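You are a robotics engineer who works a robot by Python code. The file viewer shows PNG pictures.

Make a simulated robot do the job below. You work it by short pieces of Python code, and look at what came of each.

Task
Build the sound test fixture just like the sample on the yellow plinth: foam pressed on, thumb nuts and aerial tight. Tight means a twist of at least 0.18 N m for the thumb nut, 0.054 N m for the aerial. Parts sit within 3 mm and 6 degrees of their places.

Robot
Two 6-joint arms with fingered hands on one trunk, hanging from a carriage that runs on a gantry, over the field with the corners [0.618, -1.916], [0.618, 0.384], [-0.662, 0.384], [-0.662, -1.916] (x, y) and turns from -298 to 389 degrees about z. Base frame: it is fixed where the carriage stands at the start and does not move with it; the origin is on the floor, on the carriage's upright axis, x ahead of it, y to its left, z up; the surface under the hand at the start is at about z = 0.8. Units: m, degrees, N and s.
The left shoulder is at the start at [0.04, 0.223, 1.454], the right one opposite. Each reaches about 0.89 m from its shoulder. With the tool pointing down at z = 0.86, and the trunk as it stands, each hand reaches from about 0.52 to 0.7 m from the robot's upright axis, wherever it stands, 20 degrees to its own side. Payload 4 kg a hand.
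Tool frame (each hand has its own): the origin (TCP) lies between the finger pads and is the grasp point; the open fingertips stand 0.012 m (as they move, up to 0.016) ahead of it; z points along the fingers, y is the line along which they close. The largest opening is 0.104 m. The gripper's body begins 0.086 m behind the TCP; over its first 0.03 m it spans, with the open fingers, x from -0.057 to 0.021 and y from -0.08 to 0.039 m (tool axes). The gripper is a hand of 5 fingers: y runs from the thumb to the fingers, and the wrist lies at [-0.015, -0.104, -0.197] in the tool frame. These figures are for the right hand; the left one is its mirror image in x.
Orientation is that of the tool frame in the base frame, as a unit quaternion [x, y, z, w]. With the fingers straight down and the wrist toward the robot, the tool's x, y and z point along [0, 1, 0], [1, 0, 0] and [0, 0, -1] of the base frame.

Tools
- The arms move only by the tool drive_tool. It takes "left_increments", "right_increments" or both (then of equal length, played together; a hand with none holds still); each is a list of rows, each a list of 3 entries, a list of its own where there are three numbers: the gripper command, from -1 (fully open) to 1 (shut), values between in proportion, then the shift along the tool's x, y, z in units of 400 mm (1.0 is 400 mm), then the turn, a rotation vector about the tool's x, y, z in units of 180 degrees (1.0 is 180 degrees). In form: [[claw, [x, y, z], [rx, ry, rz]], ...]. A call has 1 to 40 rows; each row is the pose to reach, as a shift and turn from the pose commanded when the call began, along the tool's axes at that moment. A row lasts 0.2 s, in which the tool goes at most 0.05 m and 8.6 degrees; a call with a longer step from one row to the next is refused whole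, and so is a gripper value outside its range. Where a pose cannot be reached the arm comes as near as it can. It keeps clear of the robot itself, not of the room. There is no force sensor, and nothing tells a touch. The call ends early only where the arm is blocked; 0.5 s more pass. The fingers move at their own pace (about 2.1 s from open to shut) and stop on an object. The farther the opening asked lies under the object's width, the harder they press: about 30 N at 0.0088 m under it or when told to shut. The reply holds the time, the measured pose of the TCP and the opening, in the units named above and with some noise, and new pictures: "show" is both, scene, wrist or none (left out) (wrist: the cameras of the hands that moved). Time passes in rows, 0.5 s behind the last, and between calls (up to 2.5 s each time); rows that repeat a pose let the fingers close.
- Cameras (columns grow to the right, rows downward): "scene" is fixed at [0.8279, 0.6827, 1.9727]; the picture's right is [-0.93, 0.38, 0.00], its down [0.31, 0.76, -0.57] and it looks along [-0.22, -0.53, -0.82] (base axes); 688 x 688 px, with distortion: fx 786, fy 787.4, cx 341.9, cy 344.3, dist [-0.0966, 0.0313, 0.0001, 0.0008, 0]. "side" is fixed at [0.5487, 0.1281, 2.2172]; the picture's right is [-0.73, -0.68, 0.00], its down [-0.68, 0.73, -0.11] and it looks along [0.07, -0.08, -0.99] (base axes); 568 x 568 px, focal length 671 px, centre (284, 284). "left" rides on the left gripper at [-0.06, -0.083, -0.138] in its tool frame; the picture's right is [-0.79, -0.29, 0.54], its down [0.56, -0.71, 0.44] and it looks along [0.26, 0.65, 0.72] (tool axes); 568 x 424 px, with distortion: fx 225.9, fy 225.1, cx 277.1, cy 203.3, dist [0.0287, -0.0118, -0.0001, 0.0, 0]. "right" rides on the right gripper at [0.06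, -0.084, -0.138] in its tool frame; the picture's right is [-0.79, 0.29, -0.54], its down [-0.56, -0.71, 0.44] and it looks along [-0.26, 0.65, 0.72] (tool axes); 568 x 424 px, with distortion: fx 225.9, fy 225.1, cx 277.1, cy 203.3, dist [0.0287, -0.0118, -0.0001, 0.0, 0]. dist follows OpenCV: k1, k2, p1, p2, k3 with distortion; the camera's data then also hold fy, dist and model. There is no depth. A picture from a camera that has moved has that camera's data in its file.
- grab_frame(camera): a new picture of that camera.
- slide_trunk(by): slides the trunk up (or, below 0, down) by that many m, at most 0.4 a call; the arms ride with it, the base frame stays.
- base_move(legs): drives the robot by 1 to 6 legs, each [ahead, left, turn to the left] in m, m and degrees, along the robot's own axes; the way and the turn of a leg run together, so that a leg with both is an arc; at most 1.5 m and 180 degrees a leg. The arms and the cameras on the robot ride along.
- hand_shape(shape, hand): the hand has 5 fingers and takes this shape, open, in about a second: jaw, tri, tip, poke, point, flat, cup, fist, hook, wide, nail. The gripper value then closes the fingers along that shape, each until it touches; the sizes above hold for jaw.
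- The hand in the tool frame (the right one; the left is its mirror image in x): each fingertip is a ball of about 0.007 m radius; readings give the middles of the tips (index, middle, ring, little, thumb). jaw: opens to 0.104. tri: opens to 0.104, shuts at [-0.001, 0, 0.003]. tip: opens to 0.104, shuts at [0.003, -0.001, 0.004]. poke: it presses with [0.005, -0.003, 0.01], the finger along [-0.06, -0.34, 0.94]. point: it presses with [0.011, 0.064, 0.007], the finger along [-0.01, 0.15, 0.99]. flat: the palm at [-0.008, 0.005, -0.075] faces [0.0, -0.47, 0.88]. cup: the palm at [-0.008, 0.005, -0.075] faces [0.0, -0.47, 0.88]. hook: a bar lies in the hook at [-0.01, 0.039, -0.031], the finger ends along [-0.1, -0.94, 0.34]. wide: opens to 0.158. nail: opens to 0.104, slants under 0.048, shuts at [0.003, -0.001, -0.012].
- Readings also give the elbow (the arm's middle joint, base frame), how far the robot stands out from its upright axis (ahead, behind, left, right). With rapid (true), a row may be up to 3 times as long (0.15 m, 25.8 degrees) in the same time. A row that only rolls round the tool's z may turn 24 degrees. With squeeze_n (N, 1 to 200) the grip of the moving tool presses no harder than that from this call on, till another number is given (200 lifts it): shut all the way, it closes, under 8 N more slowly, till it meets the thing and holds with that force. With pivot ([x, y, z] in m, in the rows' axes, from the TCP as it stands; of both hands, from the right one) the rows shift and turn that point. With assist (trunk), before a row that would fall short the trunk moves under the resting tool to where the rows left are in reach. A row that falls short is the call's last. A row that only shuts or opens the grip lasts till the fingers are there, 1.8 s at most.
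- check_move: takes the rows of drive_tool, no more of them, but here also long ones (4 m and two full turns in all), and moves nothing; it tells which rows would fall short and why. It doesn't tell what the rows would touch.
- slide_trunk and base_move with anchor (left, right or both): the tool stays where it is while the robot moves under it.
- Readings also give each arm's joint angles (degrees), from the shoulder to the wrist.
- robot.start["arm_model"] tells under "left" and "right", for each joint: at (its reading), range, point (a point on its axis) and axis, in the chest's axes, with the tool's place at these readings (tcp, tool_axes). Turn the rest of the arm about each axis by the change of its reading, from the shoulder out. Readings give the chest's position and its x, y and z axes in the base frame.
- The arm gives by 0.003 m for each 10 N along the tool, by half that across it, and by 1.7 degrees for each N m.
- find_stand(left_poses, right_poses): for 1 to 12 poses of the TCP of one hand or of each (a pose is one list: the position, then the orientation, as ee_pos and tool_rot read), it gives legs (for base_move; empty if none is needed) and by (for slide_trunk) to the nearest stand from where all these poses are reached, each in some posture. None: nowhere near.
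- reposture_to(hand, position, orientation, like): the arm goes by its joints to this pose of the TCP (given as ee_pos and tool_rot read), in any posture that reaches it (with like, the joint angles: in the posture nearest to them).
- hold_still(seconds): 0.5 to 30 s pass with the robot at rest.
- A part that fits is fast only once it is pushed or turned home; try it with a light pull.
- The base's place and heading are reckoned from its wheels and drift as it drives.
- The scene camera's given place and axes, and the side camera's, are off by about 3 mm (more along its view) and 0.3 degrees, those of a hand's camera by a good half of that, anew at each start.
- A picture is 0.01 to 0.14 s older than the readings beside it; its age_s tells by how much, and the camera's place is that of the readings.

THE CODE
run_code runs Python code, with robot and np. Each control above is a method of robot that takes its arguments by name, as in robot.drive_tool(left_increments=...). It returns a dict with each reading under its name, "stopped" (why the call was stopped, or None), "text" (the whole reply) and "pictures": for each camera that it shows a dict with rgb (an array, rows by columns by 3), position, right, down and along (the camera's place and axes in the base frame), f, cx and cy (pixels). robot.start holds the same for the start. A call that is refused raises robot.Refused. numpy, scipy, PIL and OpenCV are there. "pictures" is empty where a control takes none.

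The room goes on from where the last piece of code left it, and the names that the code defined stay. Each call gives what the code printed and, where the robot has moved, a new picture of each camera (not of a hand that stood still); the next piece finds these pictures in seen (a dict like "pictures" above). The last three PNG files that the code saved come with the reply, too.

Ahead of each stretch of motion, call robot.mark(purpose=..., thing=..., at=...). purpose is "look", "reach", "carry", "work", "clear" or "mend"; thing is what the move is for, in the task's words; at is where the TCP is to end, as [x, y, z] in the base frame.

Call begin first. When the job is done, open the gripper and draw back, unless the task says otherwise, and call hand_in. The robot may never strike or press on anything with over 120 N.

Request:
begin()

```text
The code runs in /workdir/runs/start0.
time_s: 0.0
left_ee_pos: [0.5935, 0.1893, 1.0135]
left_tool_rot: [0.707, 0.707, -0.001, 0.0]
left_finger_gap: 0.1037
left_shape: jaw
left_fingertips: [[-0.0111, 0.0575, 0.0014], [0.0101, 0.059, 0.0033], [0.0311, 0.0587, -0.0001], [0.0548, 0.0545, -0.0186], [0.0004, -0.0591, 0.0017]]
left_joint angles: [20.1, -12.0, 0.0, 86.8, -12.2, -70.0, 0.7]
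left_elbow: [0.1832, 0.151, 1.1521]
right_ee_pos: [0.5647, -0.2687, 1.0141]
right_tool_rot: [0.707, 0.708, 0.0, 0.0]
right_finger_gap: 0.1035
right_shape: jaw
right_fingertips: [[0.0105, 0.0577, 0.0027], [-0.0102, 0.0596, 0.0038], [-0.0303, 0.0593, 0.0001], [-0.0542, 0.0557, -0.0175], [0.0004, -0.059, 0.0019]]
right_joint angles: [15.3, -0.4, 0.0, 95.4, -0.4, -73.7, 0.0]
right_elbow: [0.1593, -0.2208, 1.1299]
trunk travel left (down, up): [-0.627, 0.173]
robot x, y, heading: [0.0007, 0.0006, -0.0]
stands out: [0.669, 0.094, 0.289, 0.331]
chest position: [0.0, -0.0002, 1.4544]
chest axes: [[1.0, 0.0, 0.0], [0.0, 1.0, 0.0], [0.0, 0.0, 1.0]]
at 0 s; pictures: scene, right, left, side
```

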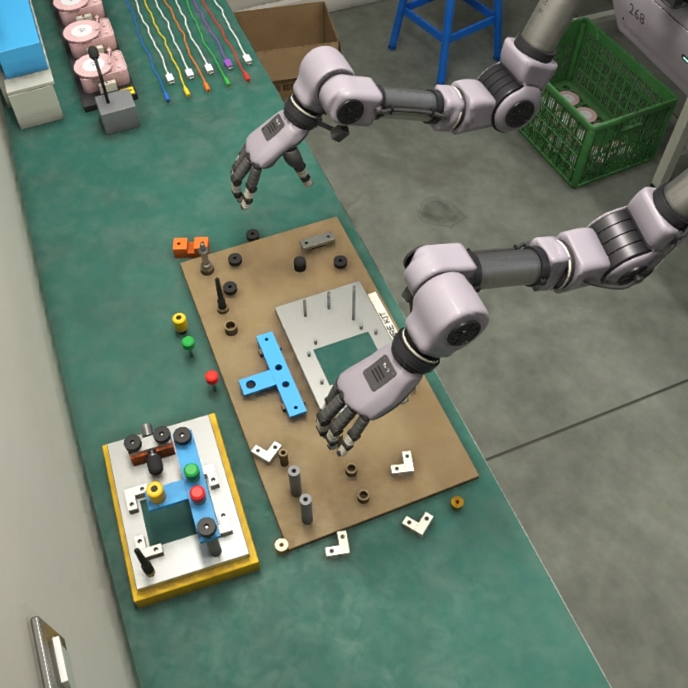

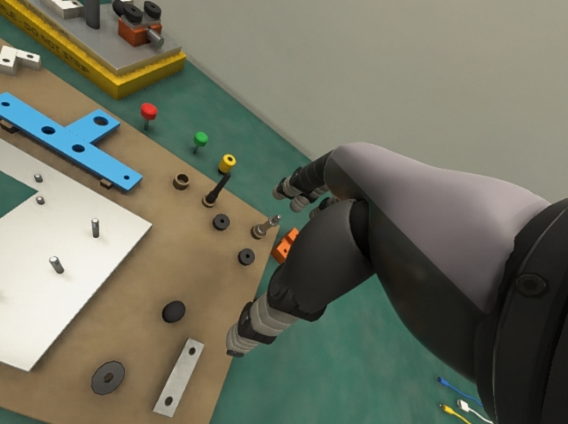

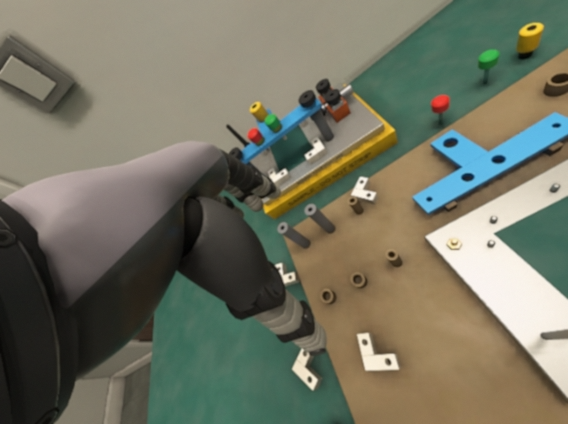

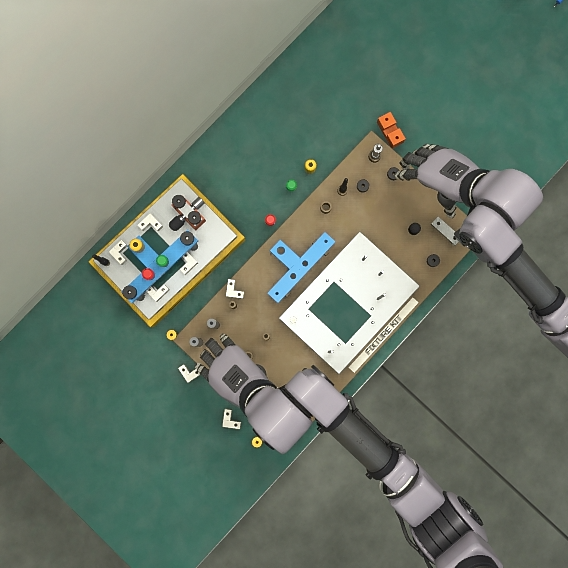

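```python
import numpy as np, cv2, json
from PIL import Image
S=robot.start
print(S.keys())
print(S['text'])
for k,v in S['pictures'].items():
    print(k,{a:(b if a!='rgb' else b.shape) for a,b in v.items()})
print(S['arm_model'])
def crop(img,box,scale,name):
    x0,y0,x1,y1=box
    c=img[y0:y1,x0:x1]
    c=cv2.resize(c,None,fx=scale,fy=scale,interpolation=cv2.INTER_CUBIC)
    Image.fromarray(c).save(name)
P=S['pictures']
crop(P['scene']['rgb'],(90,400,270,620),5,'a.png')
crop(P['side']['rgb'],(80,165,255,335),6,'b.png')
crop(P['scene']['rgb'],(160,200,490,570),3,'c.png')
```

```text
dict_keys(['stopped', 'text', 'time_s', 'left_ee_pos', 'left_tool_rot', 'left_finger_gap', 'left_shape', 'left_fingertips', 'left_joint angles', 'left_elbow', 'right_ee_pos', 'right_tool_rot', 'right_finger_gap', 'right_shape', 'right_fingertips', 'right_joint angles', 'right_elbow', 'trunk travel left (down, up)', 'robot x, y, heading', 'stands out', 'chest position', 'chest axes', 'pictures', 'arm_model'])
time_s: 0.0
left_ee_pos: [0.5935, 0.1893, 1.0135]
left_tool_rot: [0.707, 0.707, -0.001, 0.0]
left_finger_gap: 0.1037
left_shape: jaw
left_fingertips: [[-0.0111, 0.0575, 0.0014], [0.0101, 0.059, 0.0033], [0.0311, 0.0587, -0.0001], [0.0548, 0.0545, -0.0186], [0.0004, -0.0591, 0.0017]]
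left_joint angles: [20.1, -12.0, 0.0, 86.8, -12.2, -70.0, 0.7]
left_elbow: [0.1832, 0.151, 1.1521]
right_ee_pos: [0.5647, -0.2687, 1.0141]
right_tool_rot: [0.707, 0.708, 0.0, 0.0]
right_finger_gap: 0.1035
right_shape: jaw
right_fingertips: [[0.0105, 0.0577, 0.0027], [-0.0102, 0.0596, 0.0038], [-0.0303, 0.0593, 0.0001], [-0.0542, 0.0557, -0.0175], [0.0004, -0.059, 0.0019]]
right_joint angles: [15.3, -0.4, 0.0, 95.4, -0.4, -73.7, 0.0]
right_elbow: [0.1593, -0.2208, 1.1299]
trunk travel left (down, up): [-0.627, 0.173]
robot x, y, heading: [0.0007, 0.0006, -0.0]
stands out: [0.669, 0.094, 0.289, 0.331]
chest position: [0.0, -0.0002, 1.4544]
chest axes: [[1.0, 0.0, 0.0], [0.0, 1.0, 0.0], [0.0, 0.0, 1.0]]
scene {'position': array([0.8279, 0.6827, 1.9727]), 'right': array([-0.9261,  0.3773,  0.    ]), 'down': array([ 0.3096,  0.7598, -0.5717]), 'along': array([-0.2157, -0.5295, -0.8204]), 'f': 786.0, 'cx': 341.9, 'cy': 344.3, 'fy': 787.4, 'dist': array([-0.0966,  0.0313,  0.0001,  0.0008,  0.    ]), 'model': 'radial', 'age_s': 0.078, 'rgb': (688, 688, 3)}
right {'position': array([ 0.4807, -0.2084,  1.1539]), 'right': array([ 0.2891, -0.7888,  0.5425]), 'down': array([-0.7062, -0.5583, -0.4355]), 'along': array([ 0.6464, -0.2572, -0.7184]), 'f': 225.9, 'cx': 277.1, 'cy': 203.3, 'fy': 225.1, 'dist': array([ 0.0287, -0.0118, -0.0001,  0.    ,  0.    ]), 'model': 'radial', 'age_s': 0.074, 'rgb': (424, 568, 3)}
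left {'position': array([0.5107, 0.1284, 1.1536]), 'right': array([-0.2884, -0.7881, -0.5438]), 'down': array([-0.7059,  0.5587, -0.4354]), 'along': array([ 0.647 ,  0.2584, -0.7175]), 'f': 225.9, 'cx': 277.1, 'cy': 203.3, 'fy': 225.1, 'dist': array([ 0.0287, -0.0118, -0.0001,  0.    ,  0.    ]), 'model': 'radial', 'age_s': 0.082, 'rgb': (424, 568, 3)}
side {'position': array([0.5487, 0.1281, 2.2172]), 'right': array([-0.73  , -0.6835,  0.    ]), 'down': array([-0.6797,  0.7259, -0.1052]), 'along': array([ 0.0719, -0.0768, -0.9945]), 'f': 670.7, 'cx': 284.0, 'cy': 284.0, 'age_s': 0.065, 'rgb': (568, 568, 3)}
{'left': {'at': [20.14, -11.97, 0.0, 86.83, -12.2, -70.04, 0.7], 'range': [[-66.0, 170.0], [-23.0, 147.0], [0.0, 0.0], [2.0, 144.0], [-164.0, 164.0], [-115.0, 115.0], [-172.0, 172.0]], 'point': [[0.04, 0.1524, 0.0], [0.04, 0.223, 0.0], [0.0748, 0.2016, -0.0948], [0.1843, 0.1516, -0.3056], [0.2874, 0.1442, -0.305], [0.4889, 0.2044, -0.243], [0.522, 0.2044, -0.2869]], 'axis': [[0.0, -1.0, 0.0], [0.9388, 0.0, 0.3444], [0.0, 0.0, 0.0], [-0.0714, -0.9782, 0.1947], [-0.9561, 0.0115, -0.293], [-0.0097, -0.9999, -0.0074], [-0.6018, 0.0, 0.7987]], 'slides': [False, False, False, False, False, False, False], 'tcp': [0.5933, 0.1894, -0.4402], 'tool_axes': [[-0.0001, 1.0, 0.0], [1.0, 0.0001, -0.0001], [-0.0001, 0.0, -1.0]]}, 'right': {'at': [15.27, -0.39, 0.0, 95.44, -0.38, -73.72, -0.04], 'range': [[-66.0, 170.0], [-23.0, 147.0], [0.0, 0.0], [2.0, 144.0], [-164.0, 164.0], [-115.0, 115.0], [-172.0, 172.0]], 'point': [[0.04, -0.1523, 0.0], [0.04, -0.223, 0.0], [0.0672, -0.2223, -0.0996], [0.1599, -0.2206, -0.324], [0.263, -0.2205, -0.3173], [0.4594, -0.2832, -0.243], [0.4925, -0.2832, -0.287]], 'axis': [[0.0, -1.0, 0.0], [-0.9647, 0.0, -0.2634], [0.0, 0.0, 0.0], [0.0018, -1.0, -0.0066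], [0.9353, -0.0006, 0.3537], [-0.0005, -1.0, -0.0004], [0.6018, 0.0, -0.7987]], 'slides': [False, False, False, False, False, False, False], 'tcp': [0.5639, -0.2682, -0.4403], 'tool_axes': [[0.0, 1.0, 0.0], [1.0, 0.0, -0.0001], [-0.0001, 0.0, -1.0]]}}
at 0 s; pictures: a.png, b.png, c.png
```

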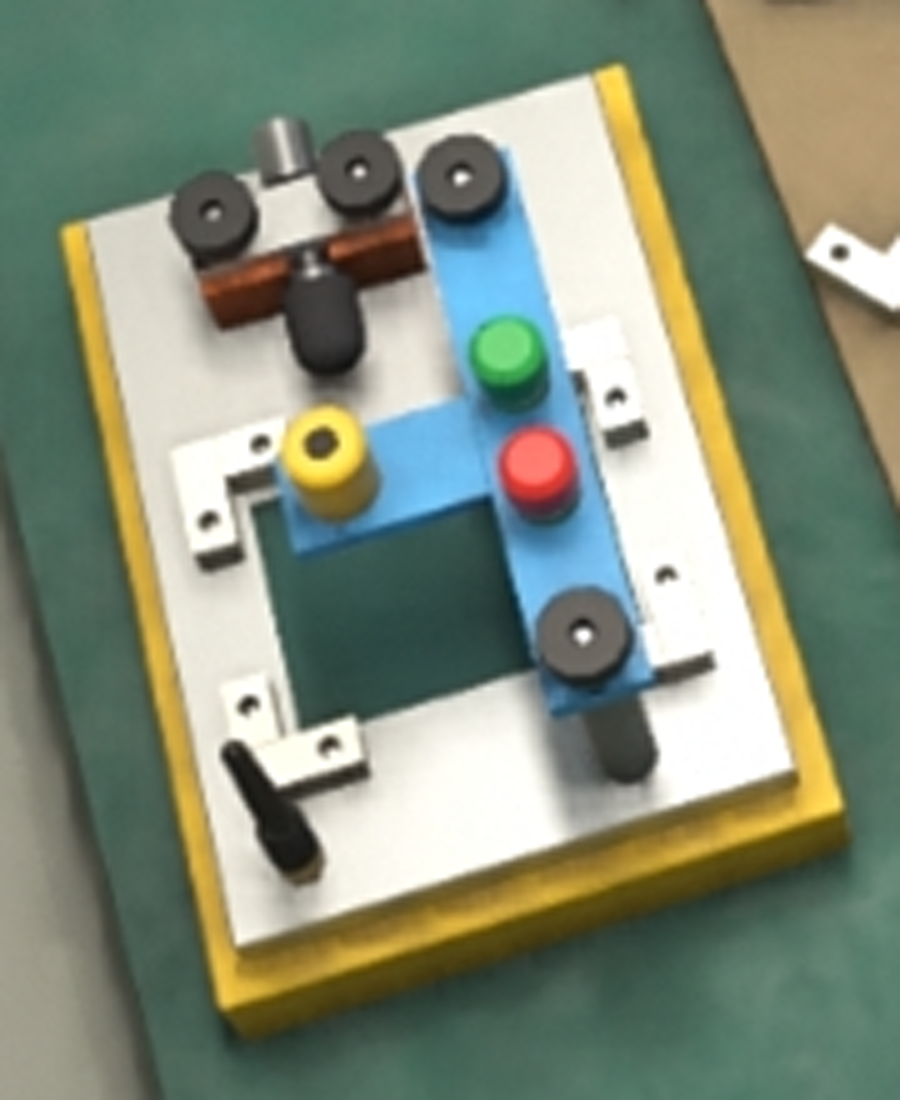

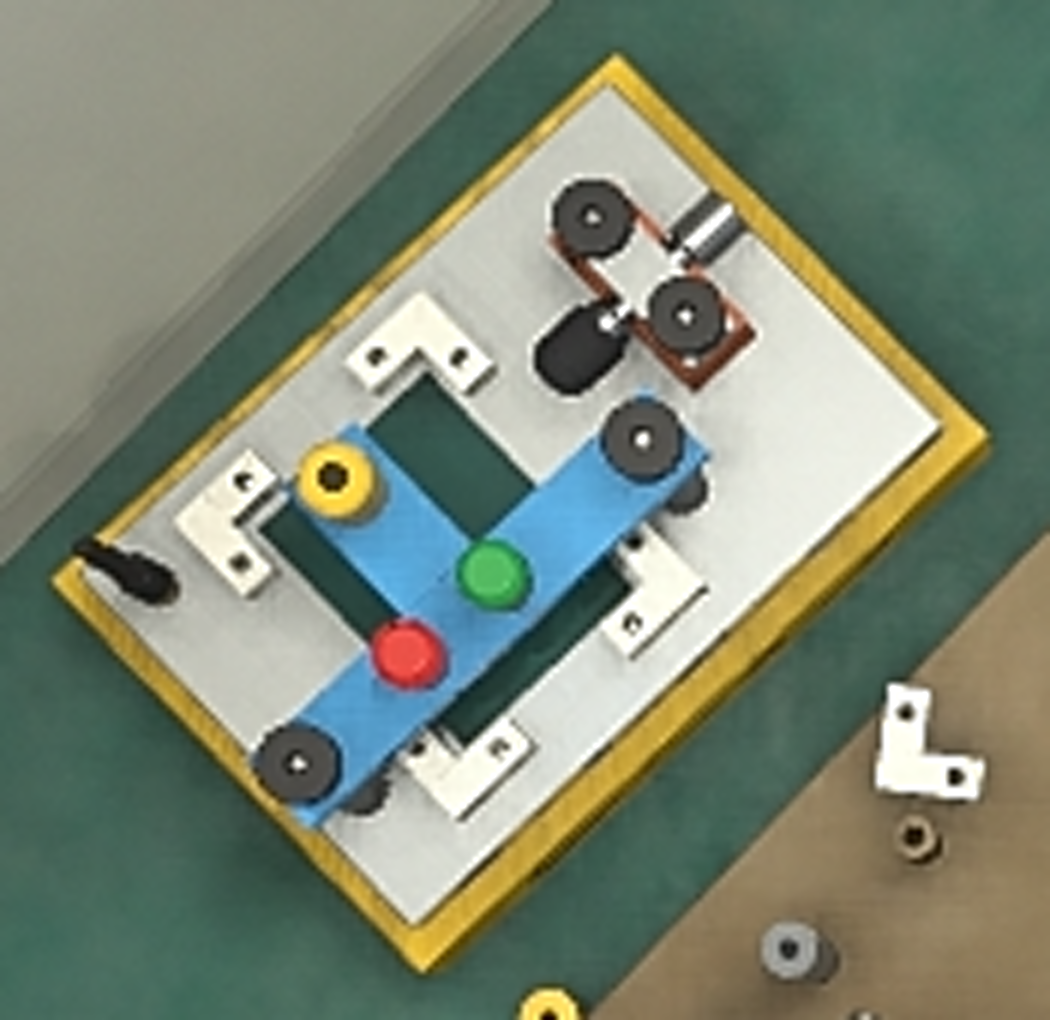

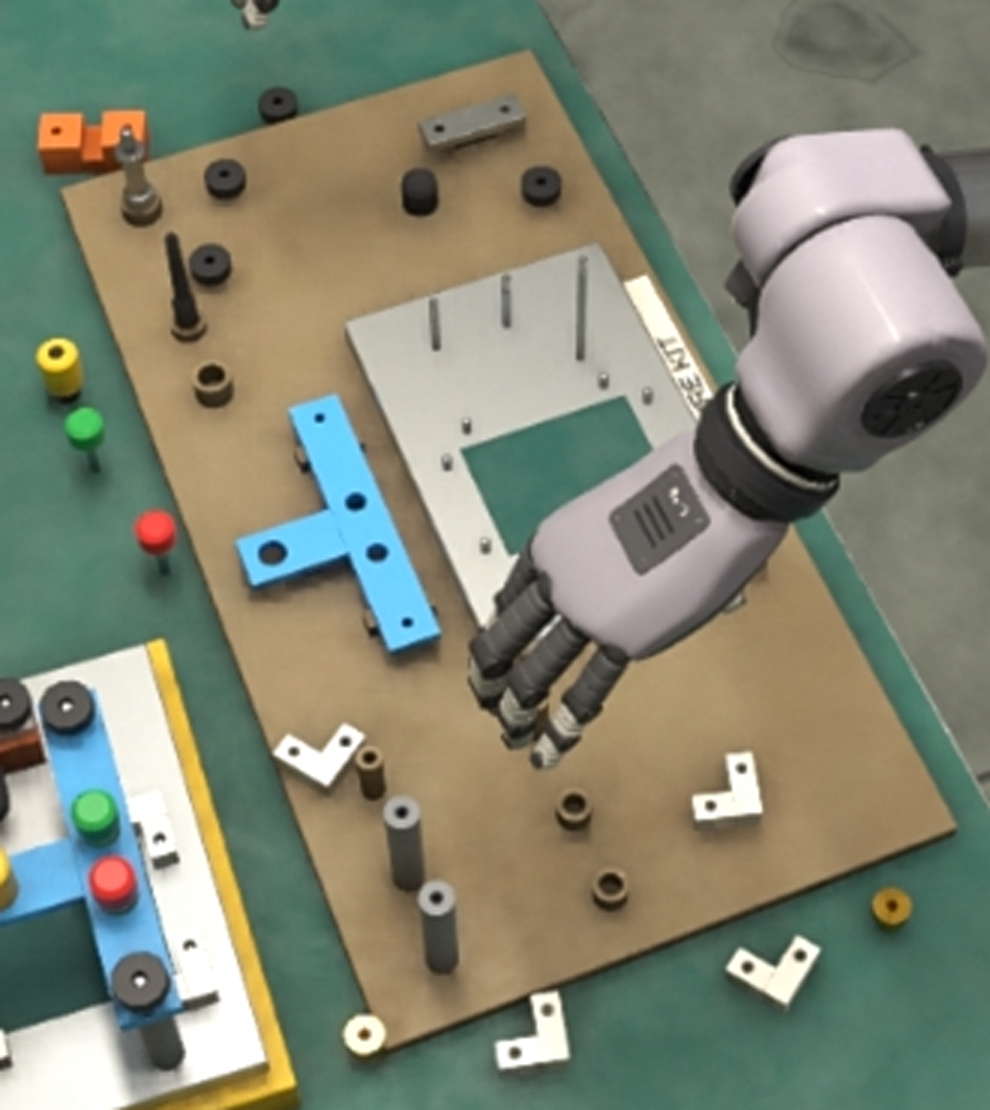

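```python
import time
t=time.time()
r=robot.grab_frame(camera='side')
print(r.keys(), r['text'], time.time()-t)
def grab(cam,n=6):
    ims=[];pp=[]
    for i in range(n):
        p=robot.grab_frame(camera=cam)['pictures'][cam]
        ims.append(p['rgb'].astype(np.float32));pp.append(p)
    q=dict(pp[-1]); q['rgb']=np.clip(np.mean(ims,0),0,255).astype(np.uint8); q['f32']=np.mean(ims,0)
    for k in ['position','right','down','along']:
        q[k]=np.mean([p[k] for p in pp],0)
    return q
A0={c:grab(c,8) for c in ['side','scene','left','right']}
print(time.time()-t)
crop(A0['side']['rgb'],(260,100,480,300),5,'a.png')
crop(A0['side']['rgb'],(155,220,430,460),4,'b.png')
crop(A0['left']['rgb'],(200,0,568,424),3,'c.png')
```

```text
dict_keys(['stopped', 'text', 'taken', 'pictures']) taken 0.7336363792419434
17.346344709396362
at 0 s; pictures: a.png, b.png, c.png
```

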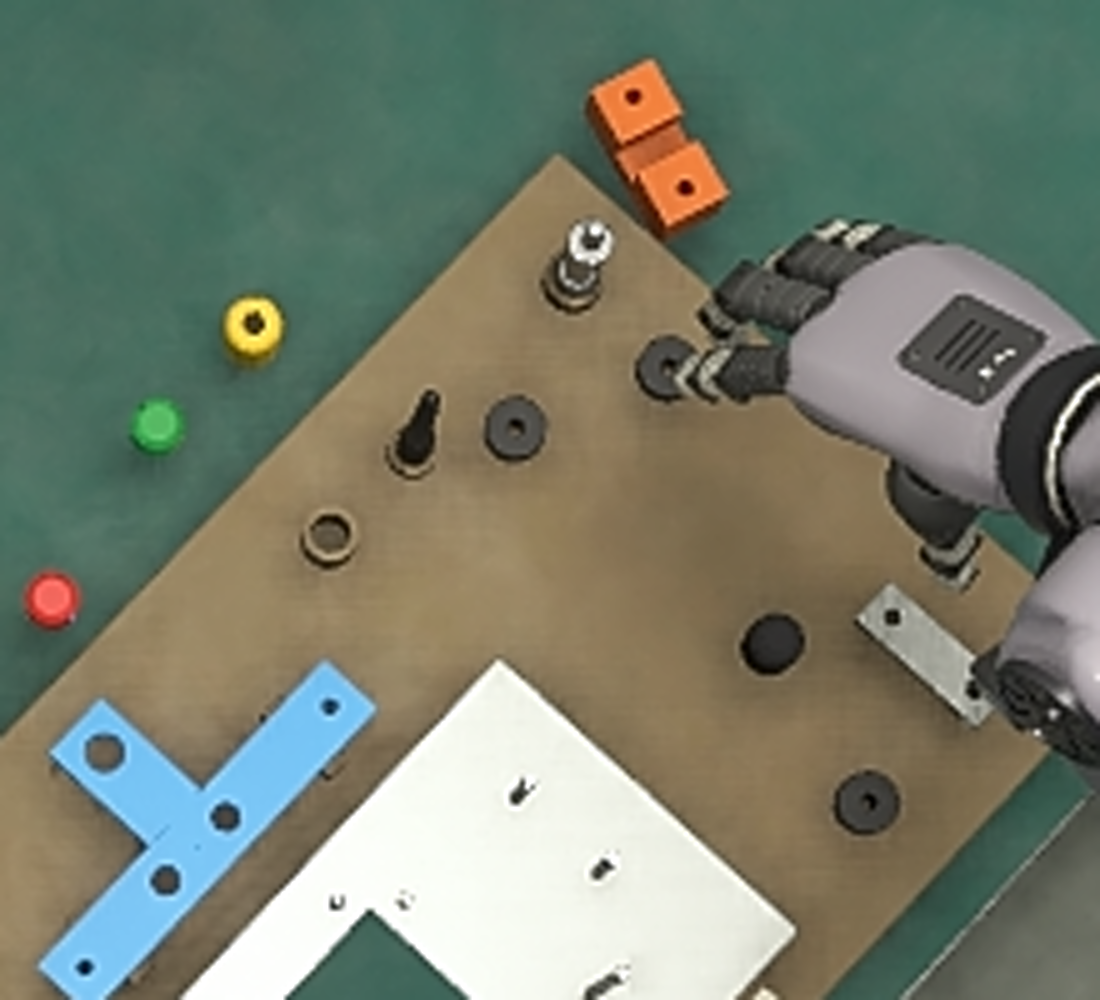

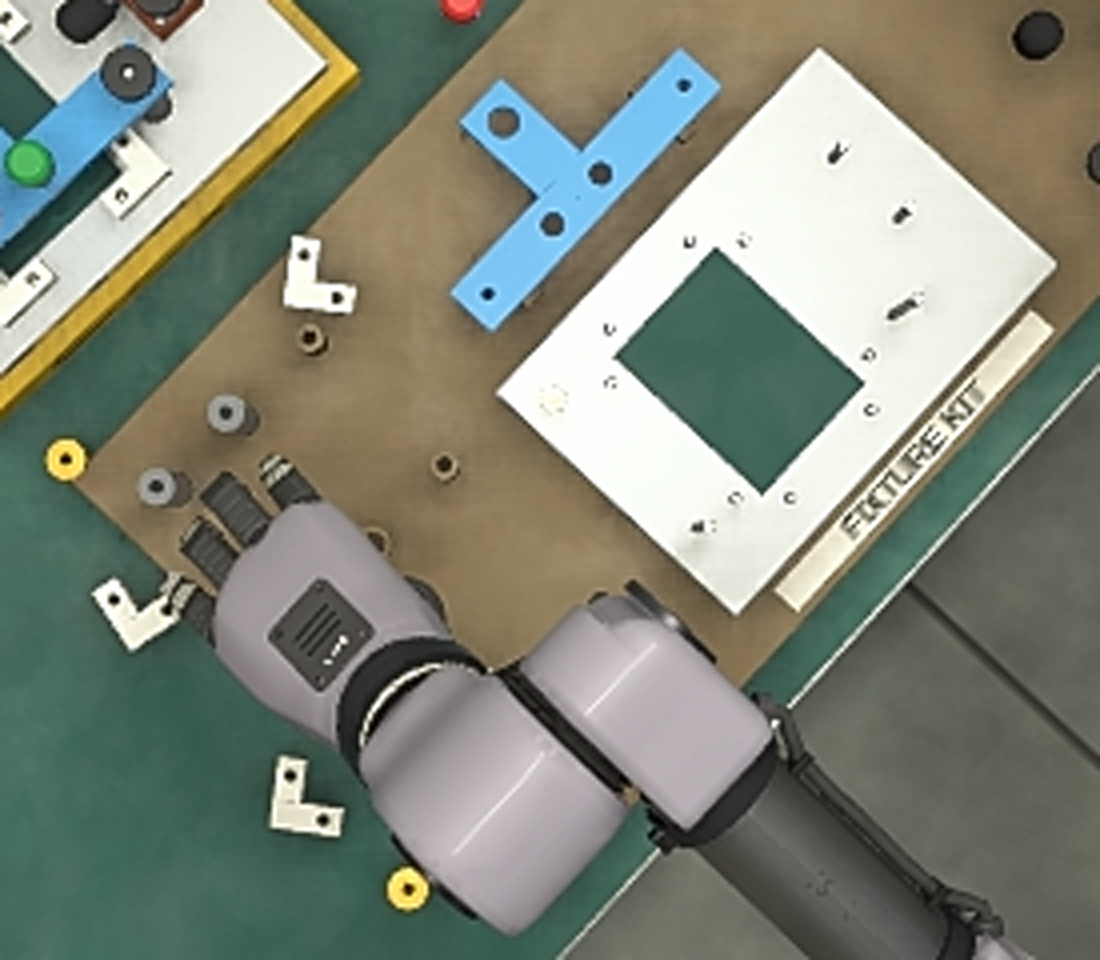

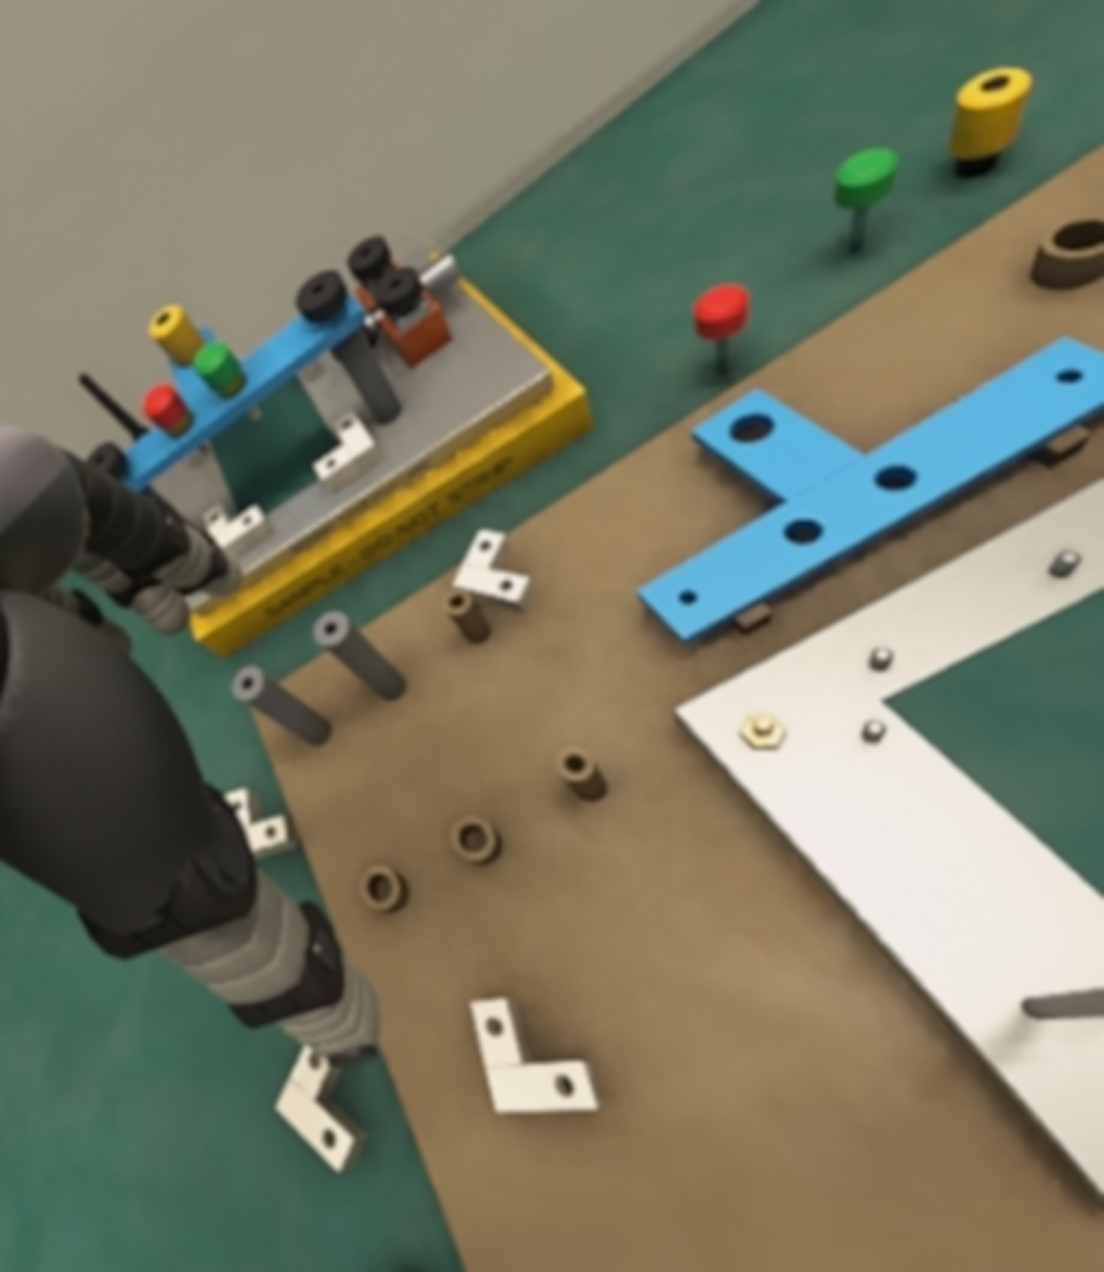

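```python
def up(img,box,scale):
    x0,y0,x1,y1=box
    return cv2.resize(np.ascontiguousarray(img[y0:y1,x0:x1]),None,fx=scale,fy=scale,interpolation=cv2.INTER_LANCZOS4)
def save(im,name): Image.fromarray(np.clip(im,0,255).astype(np.uint8)).save(name)
save(up(A0['left']['f32'],(215,65,405,225),6),'a.png')
save(up(A0['right']['f32'],(0,0,320,300),4),'b.png')
save(up(A0['scene']['f32'],(160,215,360,400),6),'c.png')
```

```text
at 0 s; pictures: a.png, b.png, c.png
```

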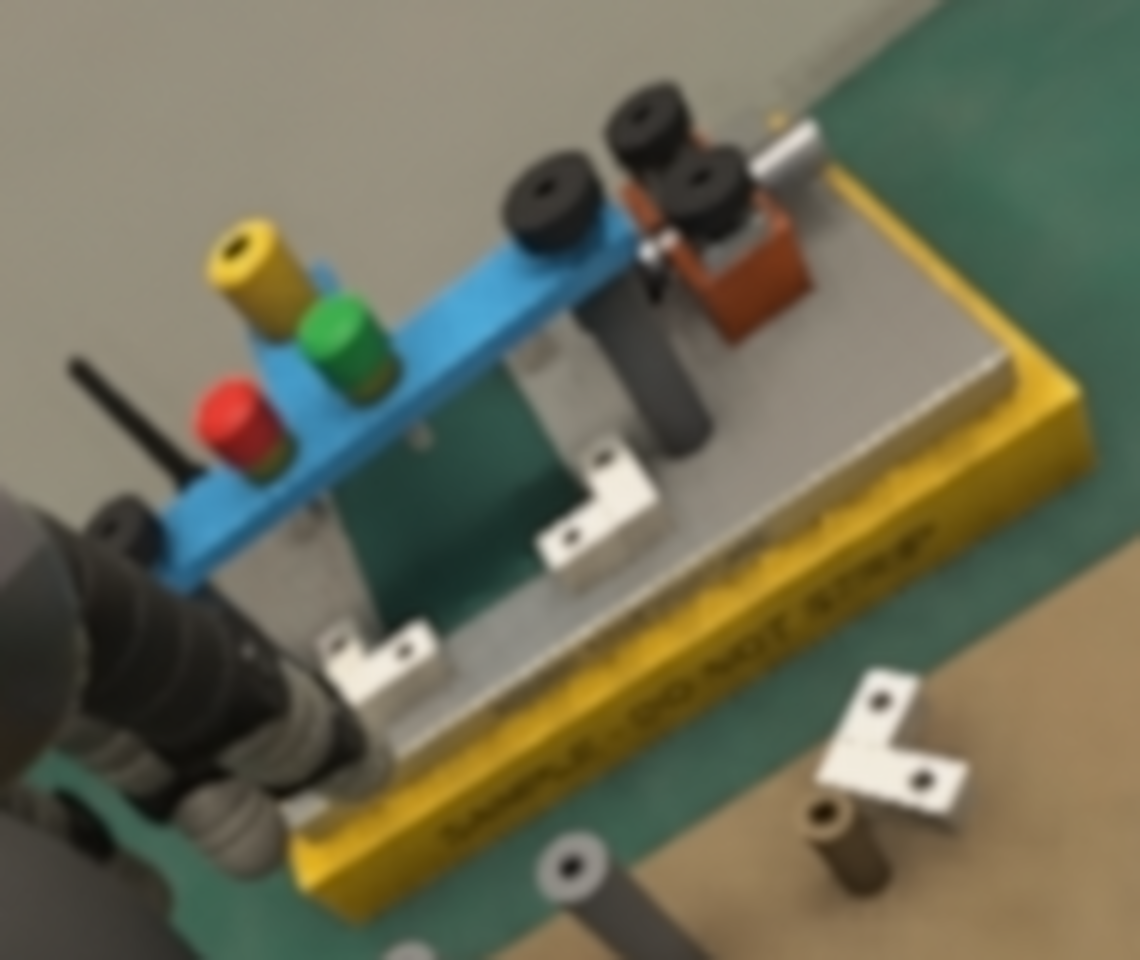

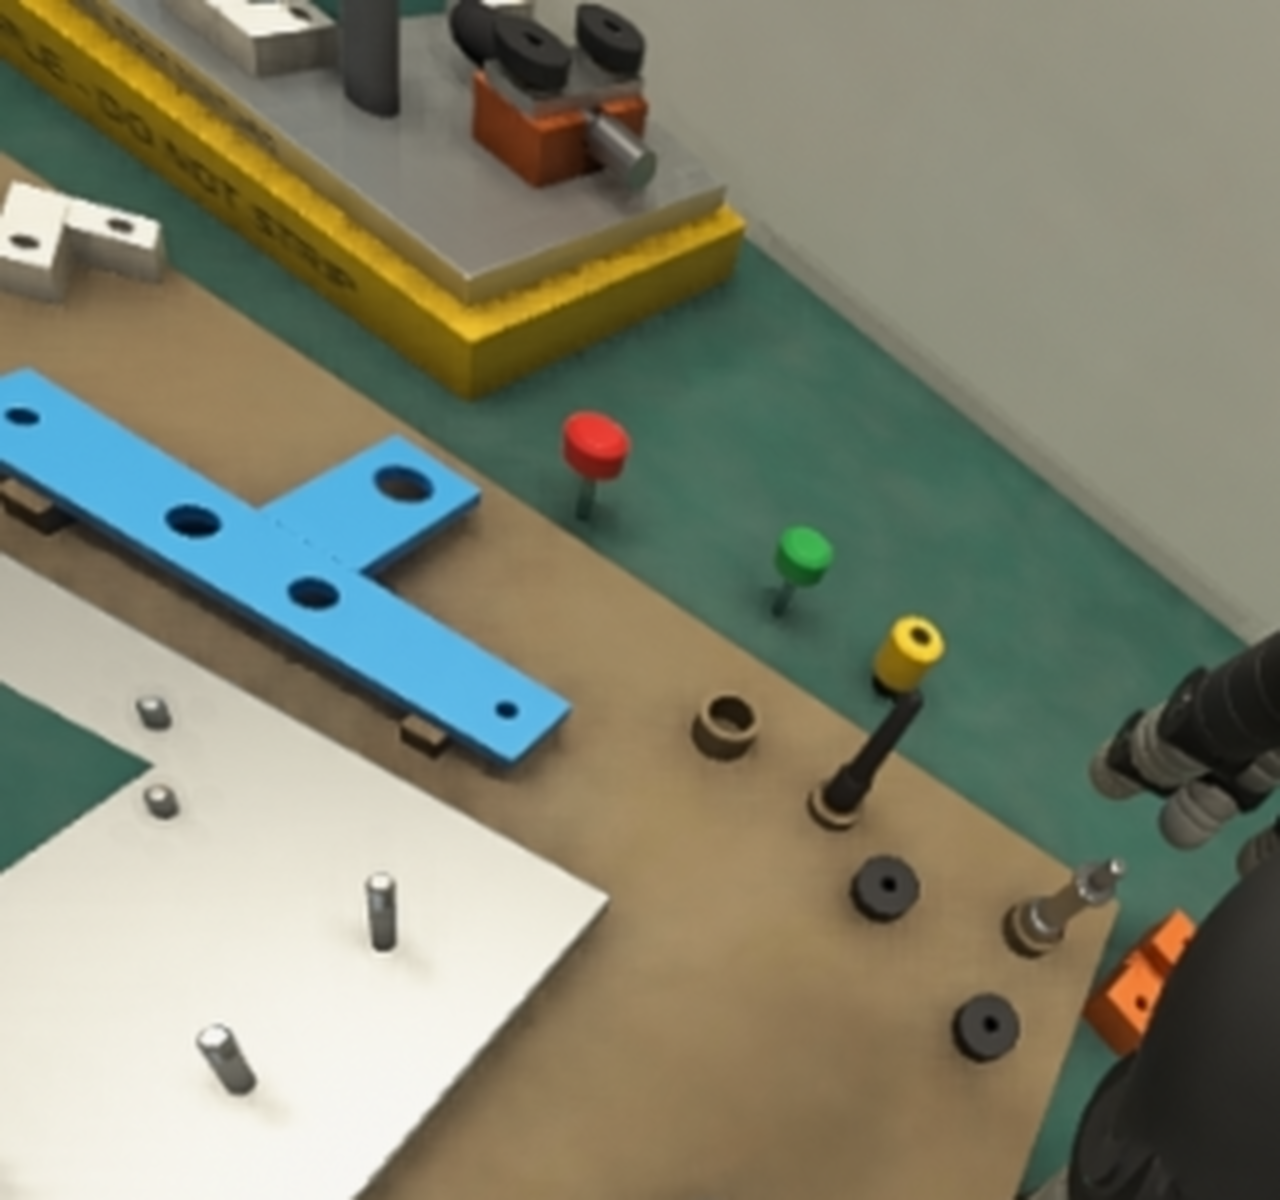

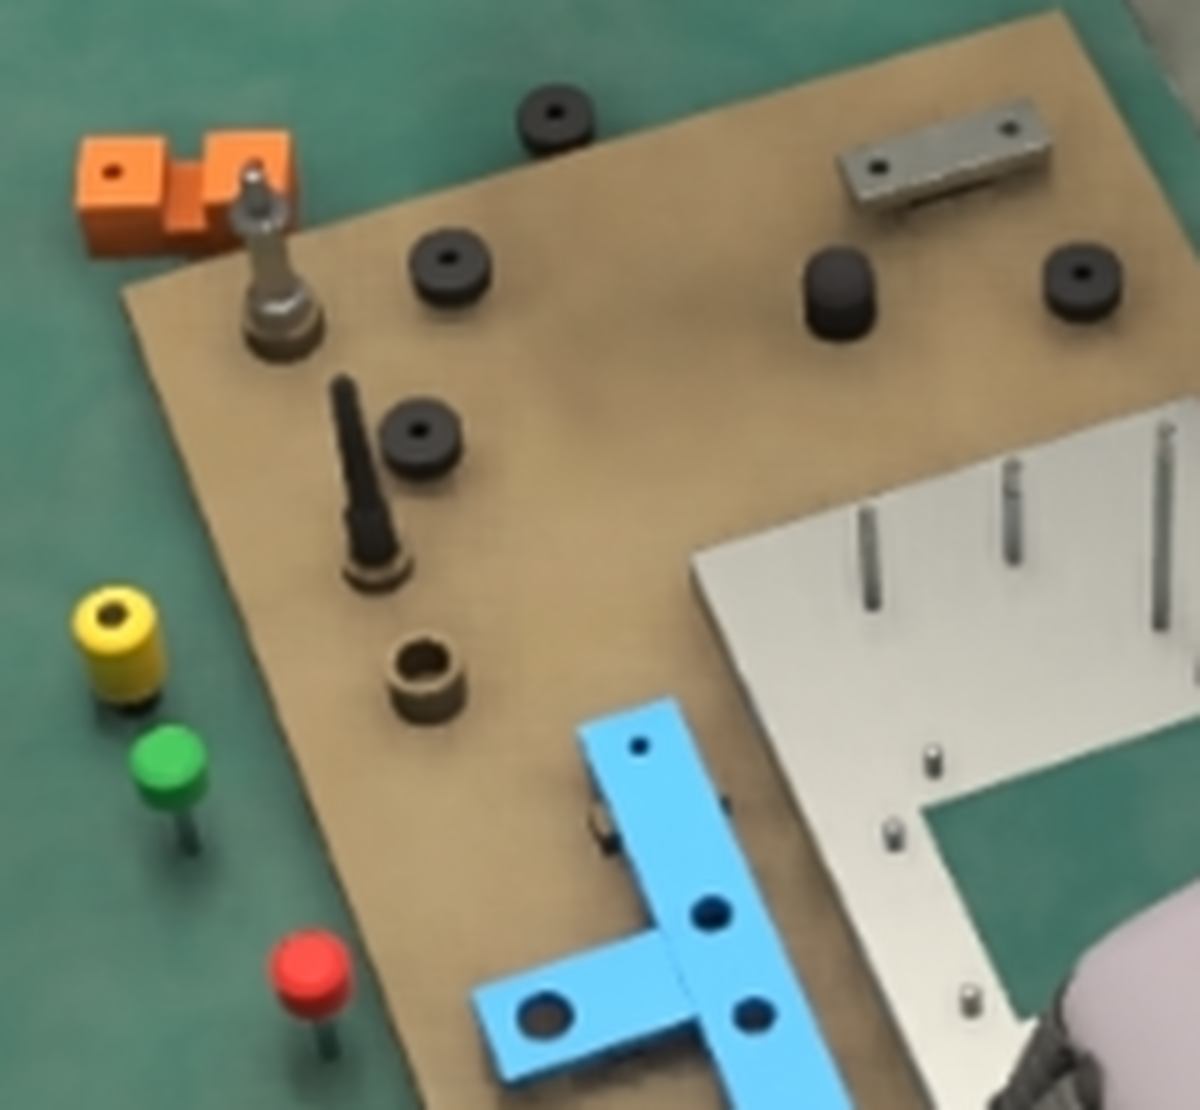

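```python
from scipy.spatial.transform import Rotation as Rot
from scipy.optimize import least_squares
np.set_printoptions(precision=4,suppress=True,linewidth=160)
def camR(p):
    R=np.array([p['right'],p['down'],p['along']],float)
    U,_,Vt=np.linalg.svd(R); return U@Vt
def Kof(p): return np.array([[p['f'],0,p['cx']],[0,p.get('fy',p['f']),p['cy']],[0,0,1.]])
def Dof(p): return np.array(p.get('dist',np.zeros(5)),float)
def proj(p,X):
    X=np.atleast_2d(np.array(X,float))
    c=(X-p['position'])@camR(p).T
    x=c[:,0]/c[:,2];y=c[:,1]/c[:,2]
    k1,k2,p1,p2,k3=Dof(p); r2=x*x+y*y
    g=1+k1*r2+k2*r2*r2+k3*r2**3
    xd=x*g+2*p1*x*y+p2*(r2+2*x*x); yd=y*g+p1*(r2+2*y*y)+2*p2*x*y
    return np.stack([p['f']*xd+p['cx'],p.get('fy',p['f'])*yd+p['cy']],1)
def ray(p,uv):
    n=cv2.undistortPointsIter(np.array([[uv]],float),Kof(p),Dof(p),None,None,(3,50,1e-10))[0,0]
    d=camR(p).T@np.array([n[0],n[1],1.]); return d/np.linalg.norm(d)
def onz(p,uv,z):
    d=ray(p,uv); o=np.array(p['position']); return o+d*(z-o[2])/d[2]
def tri(obs):
    A=np.zeros((3,3));b=np.zeros(3)
    for p,uv in obs:
        d=ray(p,uv);M=np.eye(3)-np.outer(d,d);A+=M;b+=M@p['position']
    X=np.linalg.solve(A,b)
    X=least_squares(lambda X:np.concatenate([proj(p,X)[0]-uv for p,uv in obs]),X).x
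    return X,[ (proj(p,X)[0]-uv).round(1) for p,uv in obs]
def C(org,s): return lambda X,Y:(org[0]+(X+.5)/s-.5,org[1]+(Y+.5)/s-.5)
sd1=C((260,100),5); sd2=C((155,220),4); sd3=C((80,165),6)
sc1=C((160,215),6); sc2=C((160,200),3); sc3=C((90,400),5)
lf1=C((200,0),3); lf2=C((215,65),6); rt1=C((0,0),4)
sd,sc,lf,rt=[A0[k] for k in ['side','scene','left','right']]
F={
'plate_far_right':[(sd,sd1(500,660)),(sc,sc1(692,556)),(rt,rt1(609,897))],
'plate_far_left':[(sd,sd2(496,393)),(lf,lf1(675,710))],
'plate_near_right':[(sd,sd1(796,930)),(sc,sc2(597,243))],
'T_hole_R':[(sd,sd1(329,706)),(sc,sc1(639,745)),(rt,rt1(506,710)),(lf,lf1(1069,376))],
'T_hole_L':[(sd,sd1(85,967)),(sc,sc2(406,622)),(rt,rt1(22,416)),(lf,lf1(688,597))],
'T_big':[(sd,sd1(103,751)),(sc,sc1(545,1014)),(rt,rt1(403,483)),(lf,lf1(751,427))],
'T_g':[(sd,sd1(226,816)),(sc,sc1(711,913)),(rt,rt1(313,593)),(lf,lf1(895,477))],
'T_r':[(sd,sd1(165,880)),(sc,sc1(754,1014)),(rt,rt1(193,521)),(lf,lf1(802,531))],
'red_top':[(sd,sd1(52,598)),(sc,sc1(310,963)),(rt,rt1(598,436)),(lf,lf1(722,299))],
'red_tip':[(sc,sc1(329,1053)),(rt,rt1(583,515)),(lf,lf1(723,370))],
'green_top':[(sd,sd1(157,424)),(sc,sc1(168,757)),(rt,rt1(806,549)),(lf,lf1(868,167))],
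'green_tip':[(sc,sc1(189,849)),(rt,rt1(778,611)),(lf,lf1(856,246))],
'yel_top':[(sd,sd1(254,322)),(sc,sc1(112,613)),(rt,rt1(920,635)),(lf,lf1(995,83))],
'nutA':[(sd,sd1(515,427)),(sc,sc1(418,430)),(rt,rt1(888,884))],
'nutB':[(sc,sc1(448,257)),(rt,rt1(990,1024))],
'nutC':[(sd,sd1(869,801)),(sc,sc1(1081,272))],
'mic_top':[(sd,sd1(594,234)),(sc,sc1(251,171)),(rt,rt1(1116,866))],
'aer_top':[(sd,sd1(430,397)),(sc,sc1(342,383)),(rt,rt1(912,700))],
'sad_h1':[(sd,sd1(633,96)),(sc,sc1(112,171))],
'sad_h2':[(sd,sd1(685,187)),(sc,sc1(254,166))],
'bar_h1':[(sd,sd1(892,617)),(sc,sc1(878,166))],
'bar_h2':[(sd,sd1(974,691)),(sc,sc1(1010,128))],
'post1':[(sd,sd2(225,412)),(sc,sc2(401,812)),(lf,lf1(330,629))],
'post2':[(sd,sd2(156,486)),(sc,sc2(436,897)),(lf,lf1(247,683))],
'L1a':[(sd,sd2(303,254)),(sc,sc2(293,751)),(lf,lf1(485,546)),(rt,rt1(120,225))],
'L1b':[(sd,sd2(337,297)),(sc,sc2(345,741)),(lf,lf1(506,585)),(rt,rt1(24,241))],
'L2a':[(sd,sd2(113,599)),(sc,sc2(514,1052))],
'L3a':[(sd,sd2(290,775)),(sc,sc2(747,967)),(lf,lf1(314,1060))],
'L3b':[(sd,sd2(323,820)),(sc,sc2(800,955)),(lf,lf1(329,1138))],
'L4a':[(sc,sc2(710,805)),(lf,lf1(494,1026))],
'L4b':[(sc,sc2(741,768)),(lf,lf1(564,1085))],
'bush1':[(sd,sd2(65,459)),(sc,sc2(364,1034))],
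'bush2':[(sd,sd2(408,889)),(sc,sc2(892,905))],
'studS1top':[(sc,sc1(868,510)),(rt,rt1(380,881))],
'studS1bot':[(sc,sc1(872,604)),(rt,rt1(383,941))],
'studS2top':[(sc,sc1(1013,463)),(rt,rt1(215,1039))],
'studS2bot':[(sc,sc1(1013,559)),(rt,rt1(238,1080))],
'S_nutR':[(sd,sd3(642,439)),(sc,sc3(460,176)),(lf,lf2(545,189))],
'S_nutL':[(sd,sd3(297,763)),(sc,sc3(582,634))],
'S_nutm1':[(sd,sd3(592,216)),(sc,sc3(212,212)),(lf,lf2(641,119)),(rt,rt1(610,32))],
'S_nutm2':[(sd,sd3(685,315)),(sc,sc3(358,171)),(lf,lf2(703,179)),(rt,rt1(532,39))],
'S_yel':[(sd,sd3(332,476)),(sc,sc3(320,443)),(lf,lf2(236,249))],
'S_green':[(sd,sd3(490,573)),(sc,sc3(506,352)),(lf,lf2(331,323))],
'S_red':[(sd,sd3(404,653)),(sc,sc3(535,462)),(lf,lf2(226,408))],
'S_aer':[(sd,sd3(84,548)),(sc,sc3(232,750)),(lf,lf2(76,366))],
'S_plate_nr':[(sd,sd3(940,429)),(sc,sc3(592,74)),(lf,lf2(1003,351)),(rt,rt1(468,276))],
'S_plate_fr':[(sd,sd3(611,84)),(sc,sc3(88,221)),(rt,rt1(724,186))],
'S_plate_nl':[(sd,sd3(415,922)),(sc,sc3(795,770))],
'S_plate_fl':[(sd,sd3(82,572)),(sc,sc3(238,948))],
}
for k,o in F.items():
    X,e=tri(o); print(k,X,[list(x) for x in e])
```

```text
plate_far_right [ 0.6092 -0.1702  0.8357] [[np.float64(0.9), np.float64(-1.4)], [np.float64(1.6), np.float64(1.0)], [np.float64(0.3), np.float64(-0.7)]]
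plate_far_left [0.6088 0.0815 0.843 ] [[np.float64(-0.5), np.float64(0.2)], [np.float64(0.3), np.float64(-0.1)]]
plate_near_right [ 0.4457 -0.1667  0.843 ] [[np.float64(-0.5), np.float64(-1.3)], [np.float64(1.3), np.float64(0.1)]]
T_hole_R [ 0.6501 -0.1049  0.8335] [[np.float64(-0.6), np.float64(-1.1)], [np.float64(1.0), np.float64(4.3)], [np.float64(0.4), np.float64(-1.3)], [np.float64(2.0), np.float64(-0.5)]]
T_hole_L [0.6491 0.0437 0.8352] [[np.float64(-0.2), np.float64(-1.3)], [np.float64(1.6), np.float64(3.0)], [np.float64(0.4), np.float64(-1.6)], [np.float64(2.3), np.float64(-0.3)]]
T_big [ 0.7045 -0.0269  0.8357] [[np.float64(0.1), np.float64(-0.9)], [np.float64(1.3), np.float64(3.5)], [np.float64(0.5), np.float64(-1.5)], [np.float64(2.1), np.float64(-0.7)]]
T_g [ 0.6497 -0.0413  0.8347] [[np.float64(-0.6), np.float64(-1.0)], [np.float64(1.2), np.float64(3.9)], [np.float64(0.4), np.float64(-1.5)], [np.float64(2.3), np.float64(-0.4)]]
T_r [ 0.6496 -0.0049  0.8346] [[np.float64(-0.3), np.float64(-1.1)], [np.float64(1.3), np.float64(3.7)], [np.float64(0.4), np.float64(-1.7)], [np.float64(2.4), np.float64(-0.4)]]
red_top [ 0.7623 -0.058   0.8531] [[np.float64(0.1), np.float64(-1.3)], [np.float64(1.4), np.float64(3.0)], [np.float64(0.6), np.float64(-1.5)], [np.float64(1.8), np.float64(-0.4)]]
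red_tip [ 0.7632 -0.0579  0.8052] [[np.float64(1.4), np.float64(3.0)], [np.float64(0.8), np.float64(-1.0)], [np.float64(1.6), np.float64(-1.3)]]
green_top [ 0.7806 -0.1411  0.8511] [[np.float64(0.0), np.float64(-1.0)], [np.float64(1.4), np.float64(4.0)], [np.float64(0.7), np.float64(-1.1)], [np.float64(1.5), np.float64(-1.0)]]
green_tip [ 0.7821 -0.1417  0.805 ] [[np.float64(1.1), np.float64(3.3)], [np.float64(1.0), np.float64(-0.9)], [np.float64(1.4), np.float64(-1.1)]]
yel_top [ 0.7824 -0.2006  0.8464] [[np.float64(-0.6), np.float64(-0.9)], [np.float64(1.2), np.float64(4.5)], [np.float64(0.6), np.float64(-0.6)], [np.float64(1.6), np.float64(-1.3)]]
nutA [ 0.6713 -0.2477  0.8348] [[np.float64(0.9), np.float64(-1.1)], [np.float64(2.1), np.float64(1.6)], [np.float64(1.2), np.float64(-0.9)]]
nutB [ 0.6416 -0.3117  0.8358] [[np.float64(1.8), np.float64(1.5)], [np.float64(1.9), np.float64(-0.4)]]
nutC [ 0.4592 -0.2272  0.8429] [[np.float64(-0.5), np.float64(-1.2)], [np.float64(1.2), np.float64(0.1)]]
mic_top [ 0.6967 -0.3131  0.8954] [[np.float64(1.1), np.float64(-1.5)], [np.float64(2.4), np.float64(2.5)], [np.float64(1.5), np.float64(-1.0)]]
aer_top [ 0.6971 -0.2138  0.9062] [[np.float64(1.1), np.float64(-0.6)], [np.float64(1.9), np.float64(2.1)], [np.float64(1.6), np.float64(-0.9)]]
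sad_h1 [ 0.7327 -0.3821  0.8467] [[np.float64(-0.6), np.float64(-1.3)], [np.float64(1.3), np.float64(0.2)]]
sad_h2 [ 0.6898 -0.3681  0.8453] [[np.float64(-0.5), np.float64(-1.0)], [np.float64(1.0), np.float64(0.1)]]
bar_h1 [ 0.5039 -0.2902  0.8467] [[np.float64(-0.5), np.float64(-1.2)], [np.float64(1.2), np.float64(0.1)]]
bar_h2 [ 0.4583 -0.2905  0.8455] [[np.float64(-0.5), np.float64(-1.2)], [np.float64(1.2), np.float64(0.1)]]
post1 [0.6979 0.178  0.8983] [[np.float64(0.3), np.float64(-1.2)], [np.float64(1.9), np.float64(1.1)], [np.float64(0.0), np.float64(-1.3)]]
post2 [0.698  0.227  0.8986] [[np.float64(0.3), np.float64(-1.5)], [np.float64(1.8), np.float64(0.8)], [np.float64(-0.1), np.float64(-0.9)]]
L1a [0.7322 0.0934 0.832 ] [[np.float64(0.6), np.float64(-1.2)], [np.float64(2.0), np.float64(2.5)], [np.float64(1.9), np.float64(-0.6)], [np.float64(0.7), np.float64(-1.5)]]
L1b [0.7044 0.0978 0.832 ] [[np.float64(0.3), np.float64(-1.2)], [np.float64(1.7), np.float64(2.3)], [np.float64(2.1), np.float64(-0.3)], [np.float64(0.6), np.float64(-1.6)]]
L2a [0.6835 0.2898 0.8301] [[np.float64(-0.7), np.float64(-1.7)], [np.float64(1.3), np.float64(0.1)]]
L3a [0.5557 0.2917 0.8264] [[np.float64(-0.3), np.float64(-2.0)], [np.float64(1.0), np.float64(0.2)], [np.float64(-0.2), np.float64(0.3)]]
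L3b [0.5282 0.2962 0.8267] [[np.float64(-0.4), np.float64(-2.3)], [np.float64(0.7), np.float64(0.3)], [np.float64(-0.2), np.float64(0.7)]]
L4a [0.5394 0.2062 0.8407] [[np.float64(0.7), np.float64(0.0)], [np.float64(0.1), np.float64(-0.4)]]
L4b [0.5156 0.1928 0.8413] [[np.float64(0.5), np.float64(-0.0)], [np.float64(0.0), np.float64(-0.3)]]
bush1 [0.7506 0.2548 0.8357] [[np.float64(-0.7), np.float64(-1.7)], [np.float64(1.3), np.float64(0.1)]]
bush2 [0.4727 0.292  0.8337] [[np.float64(-0.6), np.float64(-1.7)], [np.float64(1.4), np.float64(0.1)]]
studS1top [ 0.5647 -0.1328  0.8832] [[np.float64(1.3), np.float64(0.2)], [np.float64(0.5), np.float64(-0.3)]]
studS1bot [ 0.5648 -0.1324  0.8379] [[np.float64(1.6), np.float64(0.2)], [np.float64(0.7), np.float64(-0.4)]]
studS2top [ 0.5193 -0.1336  0.8833] [[np.float64(1.0), np.float64(0.0)], [np.float64(0.3), np.float64(-0.2)]]
studS2bot [ 0.5199 -0.1321  0.839 ] [[np.float64(1.3), np.float64(0.0)], [np.float64(0.4), np.float64(-0.3)]]
S_nutR [0.8378 0.0908 0.9549] [[np.float64(0.1), np.float64(-1.3)], [np.float64(1.8), np.float64(1.9)], [np.float64(0.3), np.float64(-1.5)]]
S_nutL [0.8454 0.2398 0.9605] [[np.float64(-0.7), np.float64(-1.6)], [np.float64(1.3), np.float64(0.1)]]
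S_nutm1 [0.9131 0.0464 0.9038] [[np.float64(0.5), np.float64(-1.2)], [np.float64(2.1), np.float64(2.9)], [np.float64(1.7), np.float64(-1.1)], [np.float64(1.4), np.float64(-1.4)]]
S_nutm2 [0.8672 0.0491 0.905 ] [[np.float64(0.5), np.float64(-1.4)], [np.float64(1.9), np.float64(2.3)], [np.float64(0.9), np.float64(-0.8)], [np.float64(0.9), np.float64(-1.0)]]
S_yel [0.8971 0.1653 0.9687] [[np.float64(0.6), np.float64(-1.6)], [np.float64(1.8), np.float64(2.0)], [np.float64(0.0), np.float64(-1.8)]]
S_green [0.841  0.1539 0.9629] [[np.float64(0.4), np.float64(-1.5)], [np.float64(1.6), np.float64(1.4)], [np.float64(-0.1), np.float64(-1.1)]]
S_red [0.8429 0.1898 0.9631] [[np.float64(0.7), np.float64(-1.7)], [np.float64(1.7), np.float64(1.6)], [np.float64(-0.2), np.float64(-1.3)]]
S_aer [0.9437 0.2354 0.9526] [[np.float64(0.6), np.float64(-2.1)], [np.float64(1.9), np.float64(1.6)], [np.float64(-0.3), np.float64(-1.5)]]
S_plate_nr [0.7891 0.0148 0.8553] [[np.float64(0.1), np.float64(-1.8)], [np.float64(1.6), np.float64(3.1)], [np.float64(2.5), np.float64(-0.8)], [np.float64(0.2), np.float64(-1.6)]]
S_plate_fr [0.9546 0.0041 0.8553] [[np.float64(0.7), np.float64(-1.8)], [np.float64(2.2), np.float64(1.9)], [np.float64(1.8), np.float64(-1.1)]]
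S_plate_nl [0.8016 0.2599 0.8614] [[np.float64(-0.6), np.float64(-1.4)], [np.float64(1.1), np.float64(0.1)]]
S_plate_fl [0.9675 0.252  0.8629] [[np.float64(-0.7), np.float64(-1.5)], [np.float64(1.2), np.float64(0.1)]]
at 0 s; pictures: none, as the robot has not moved
```

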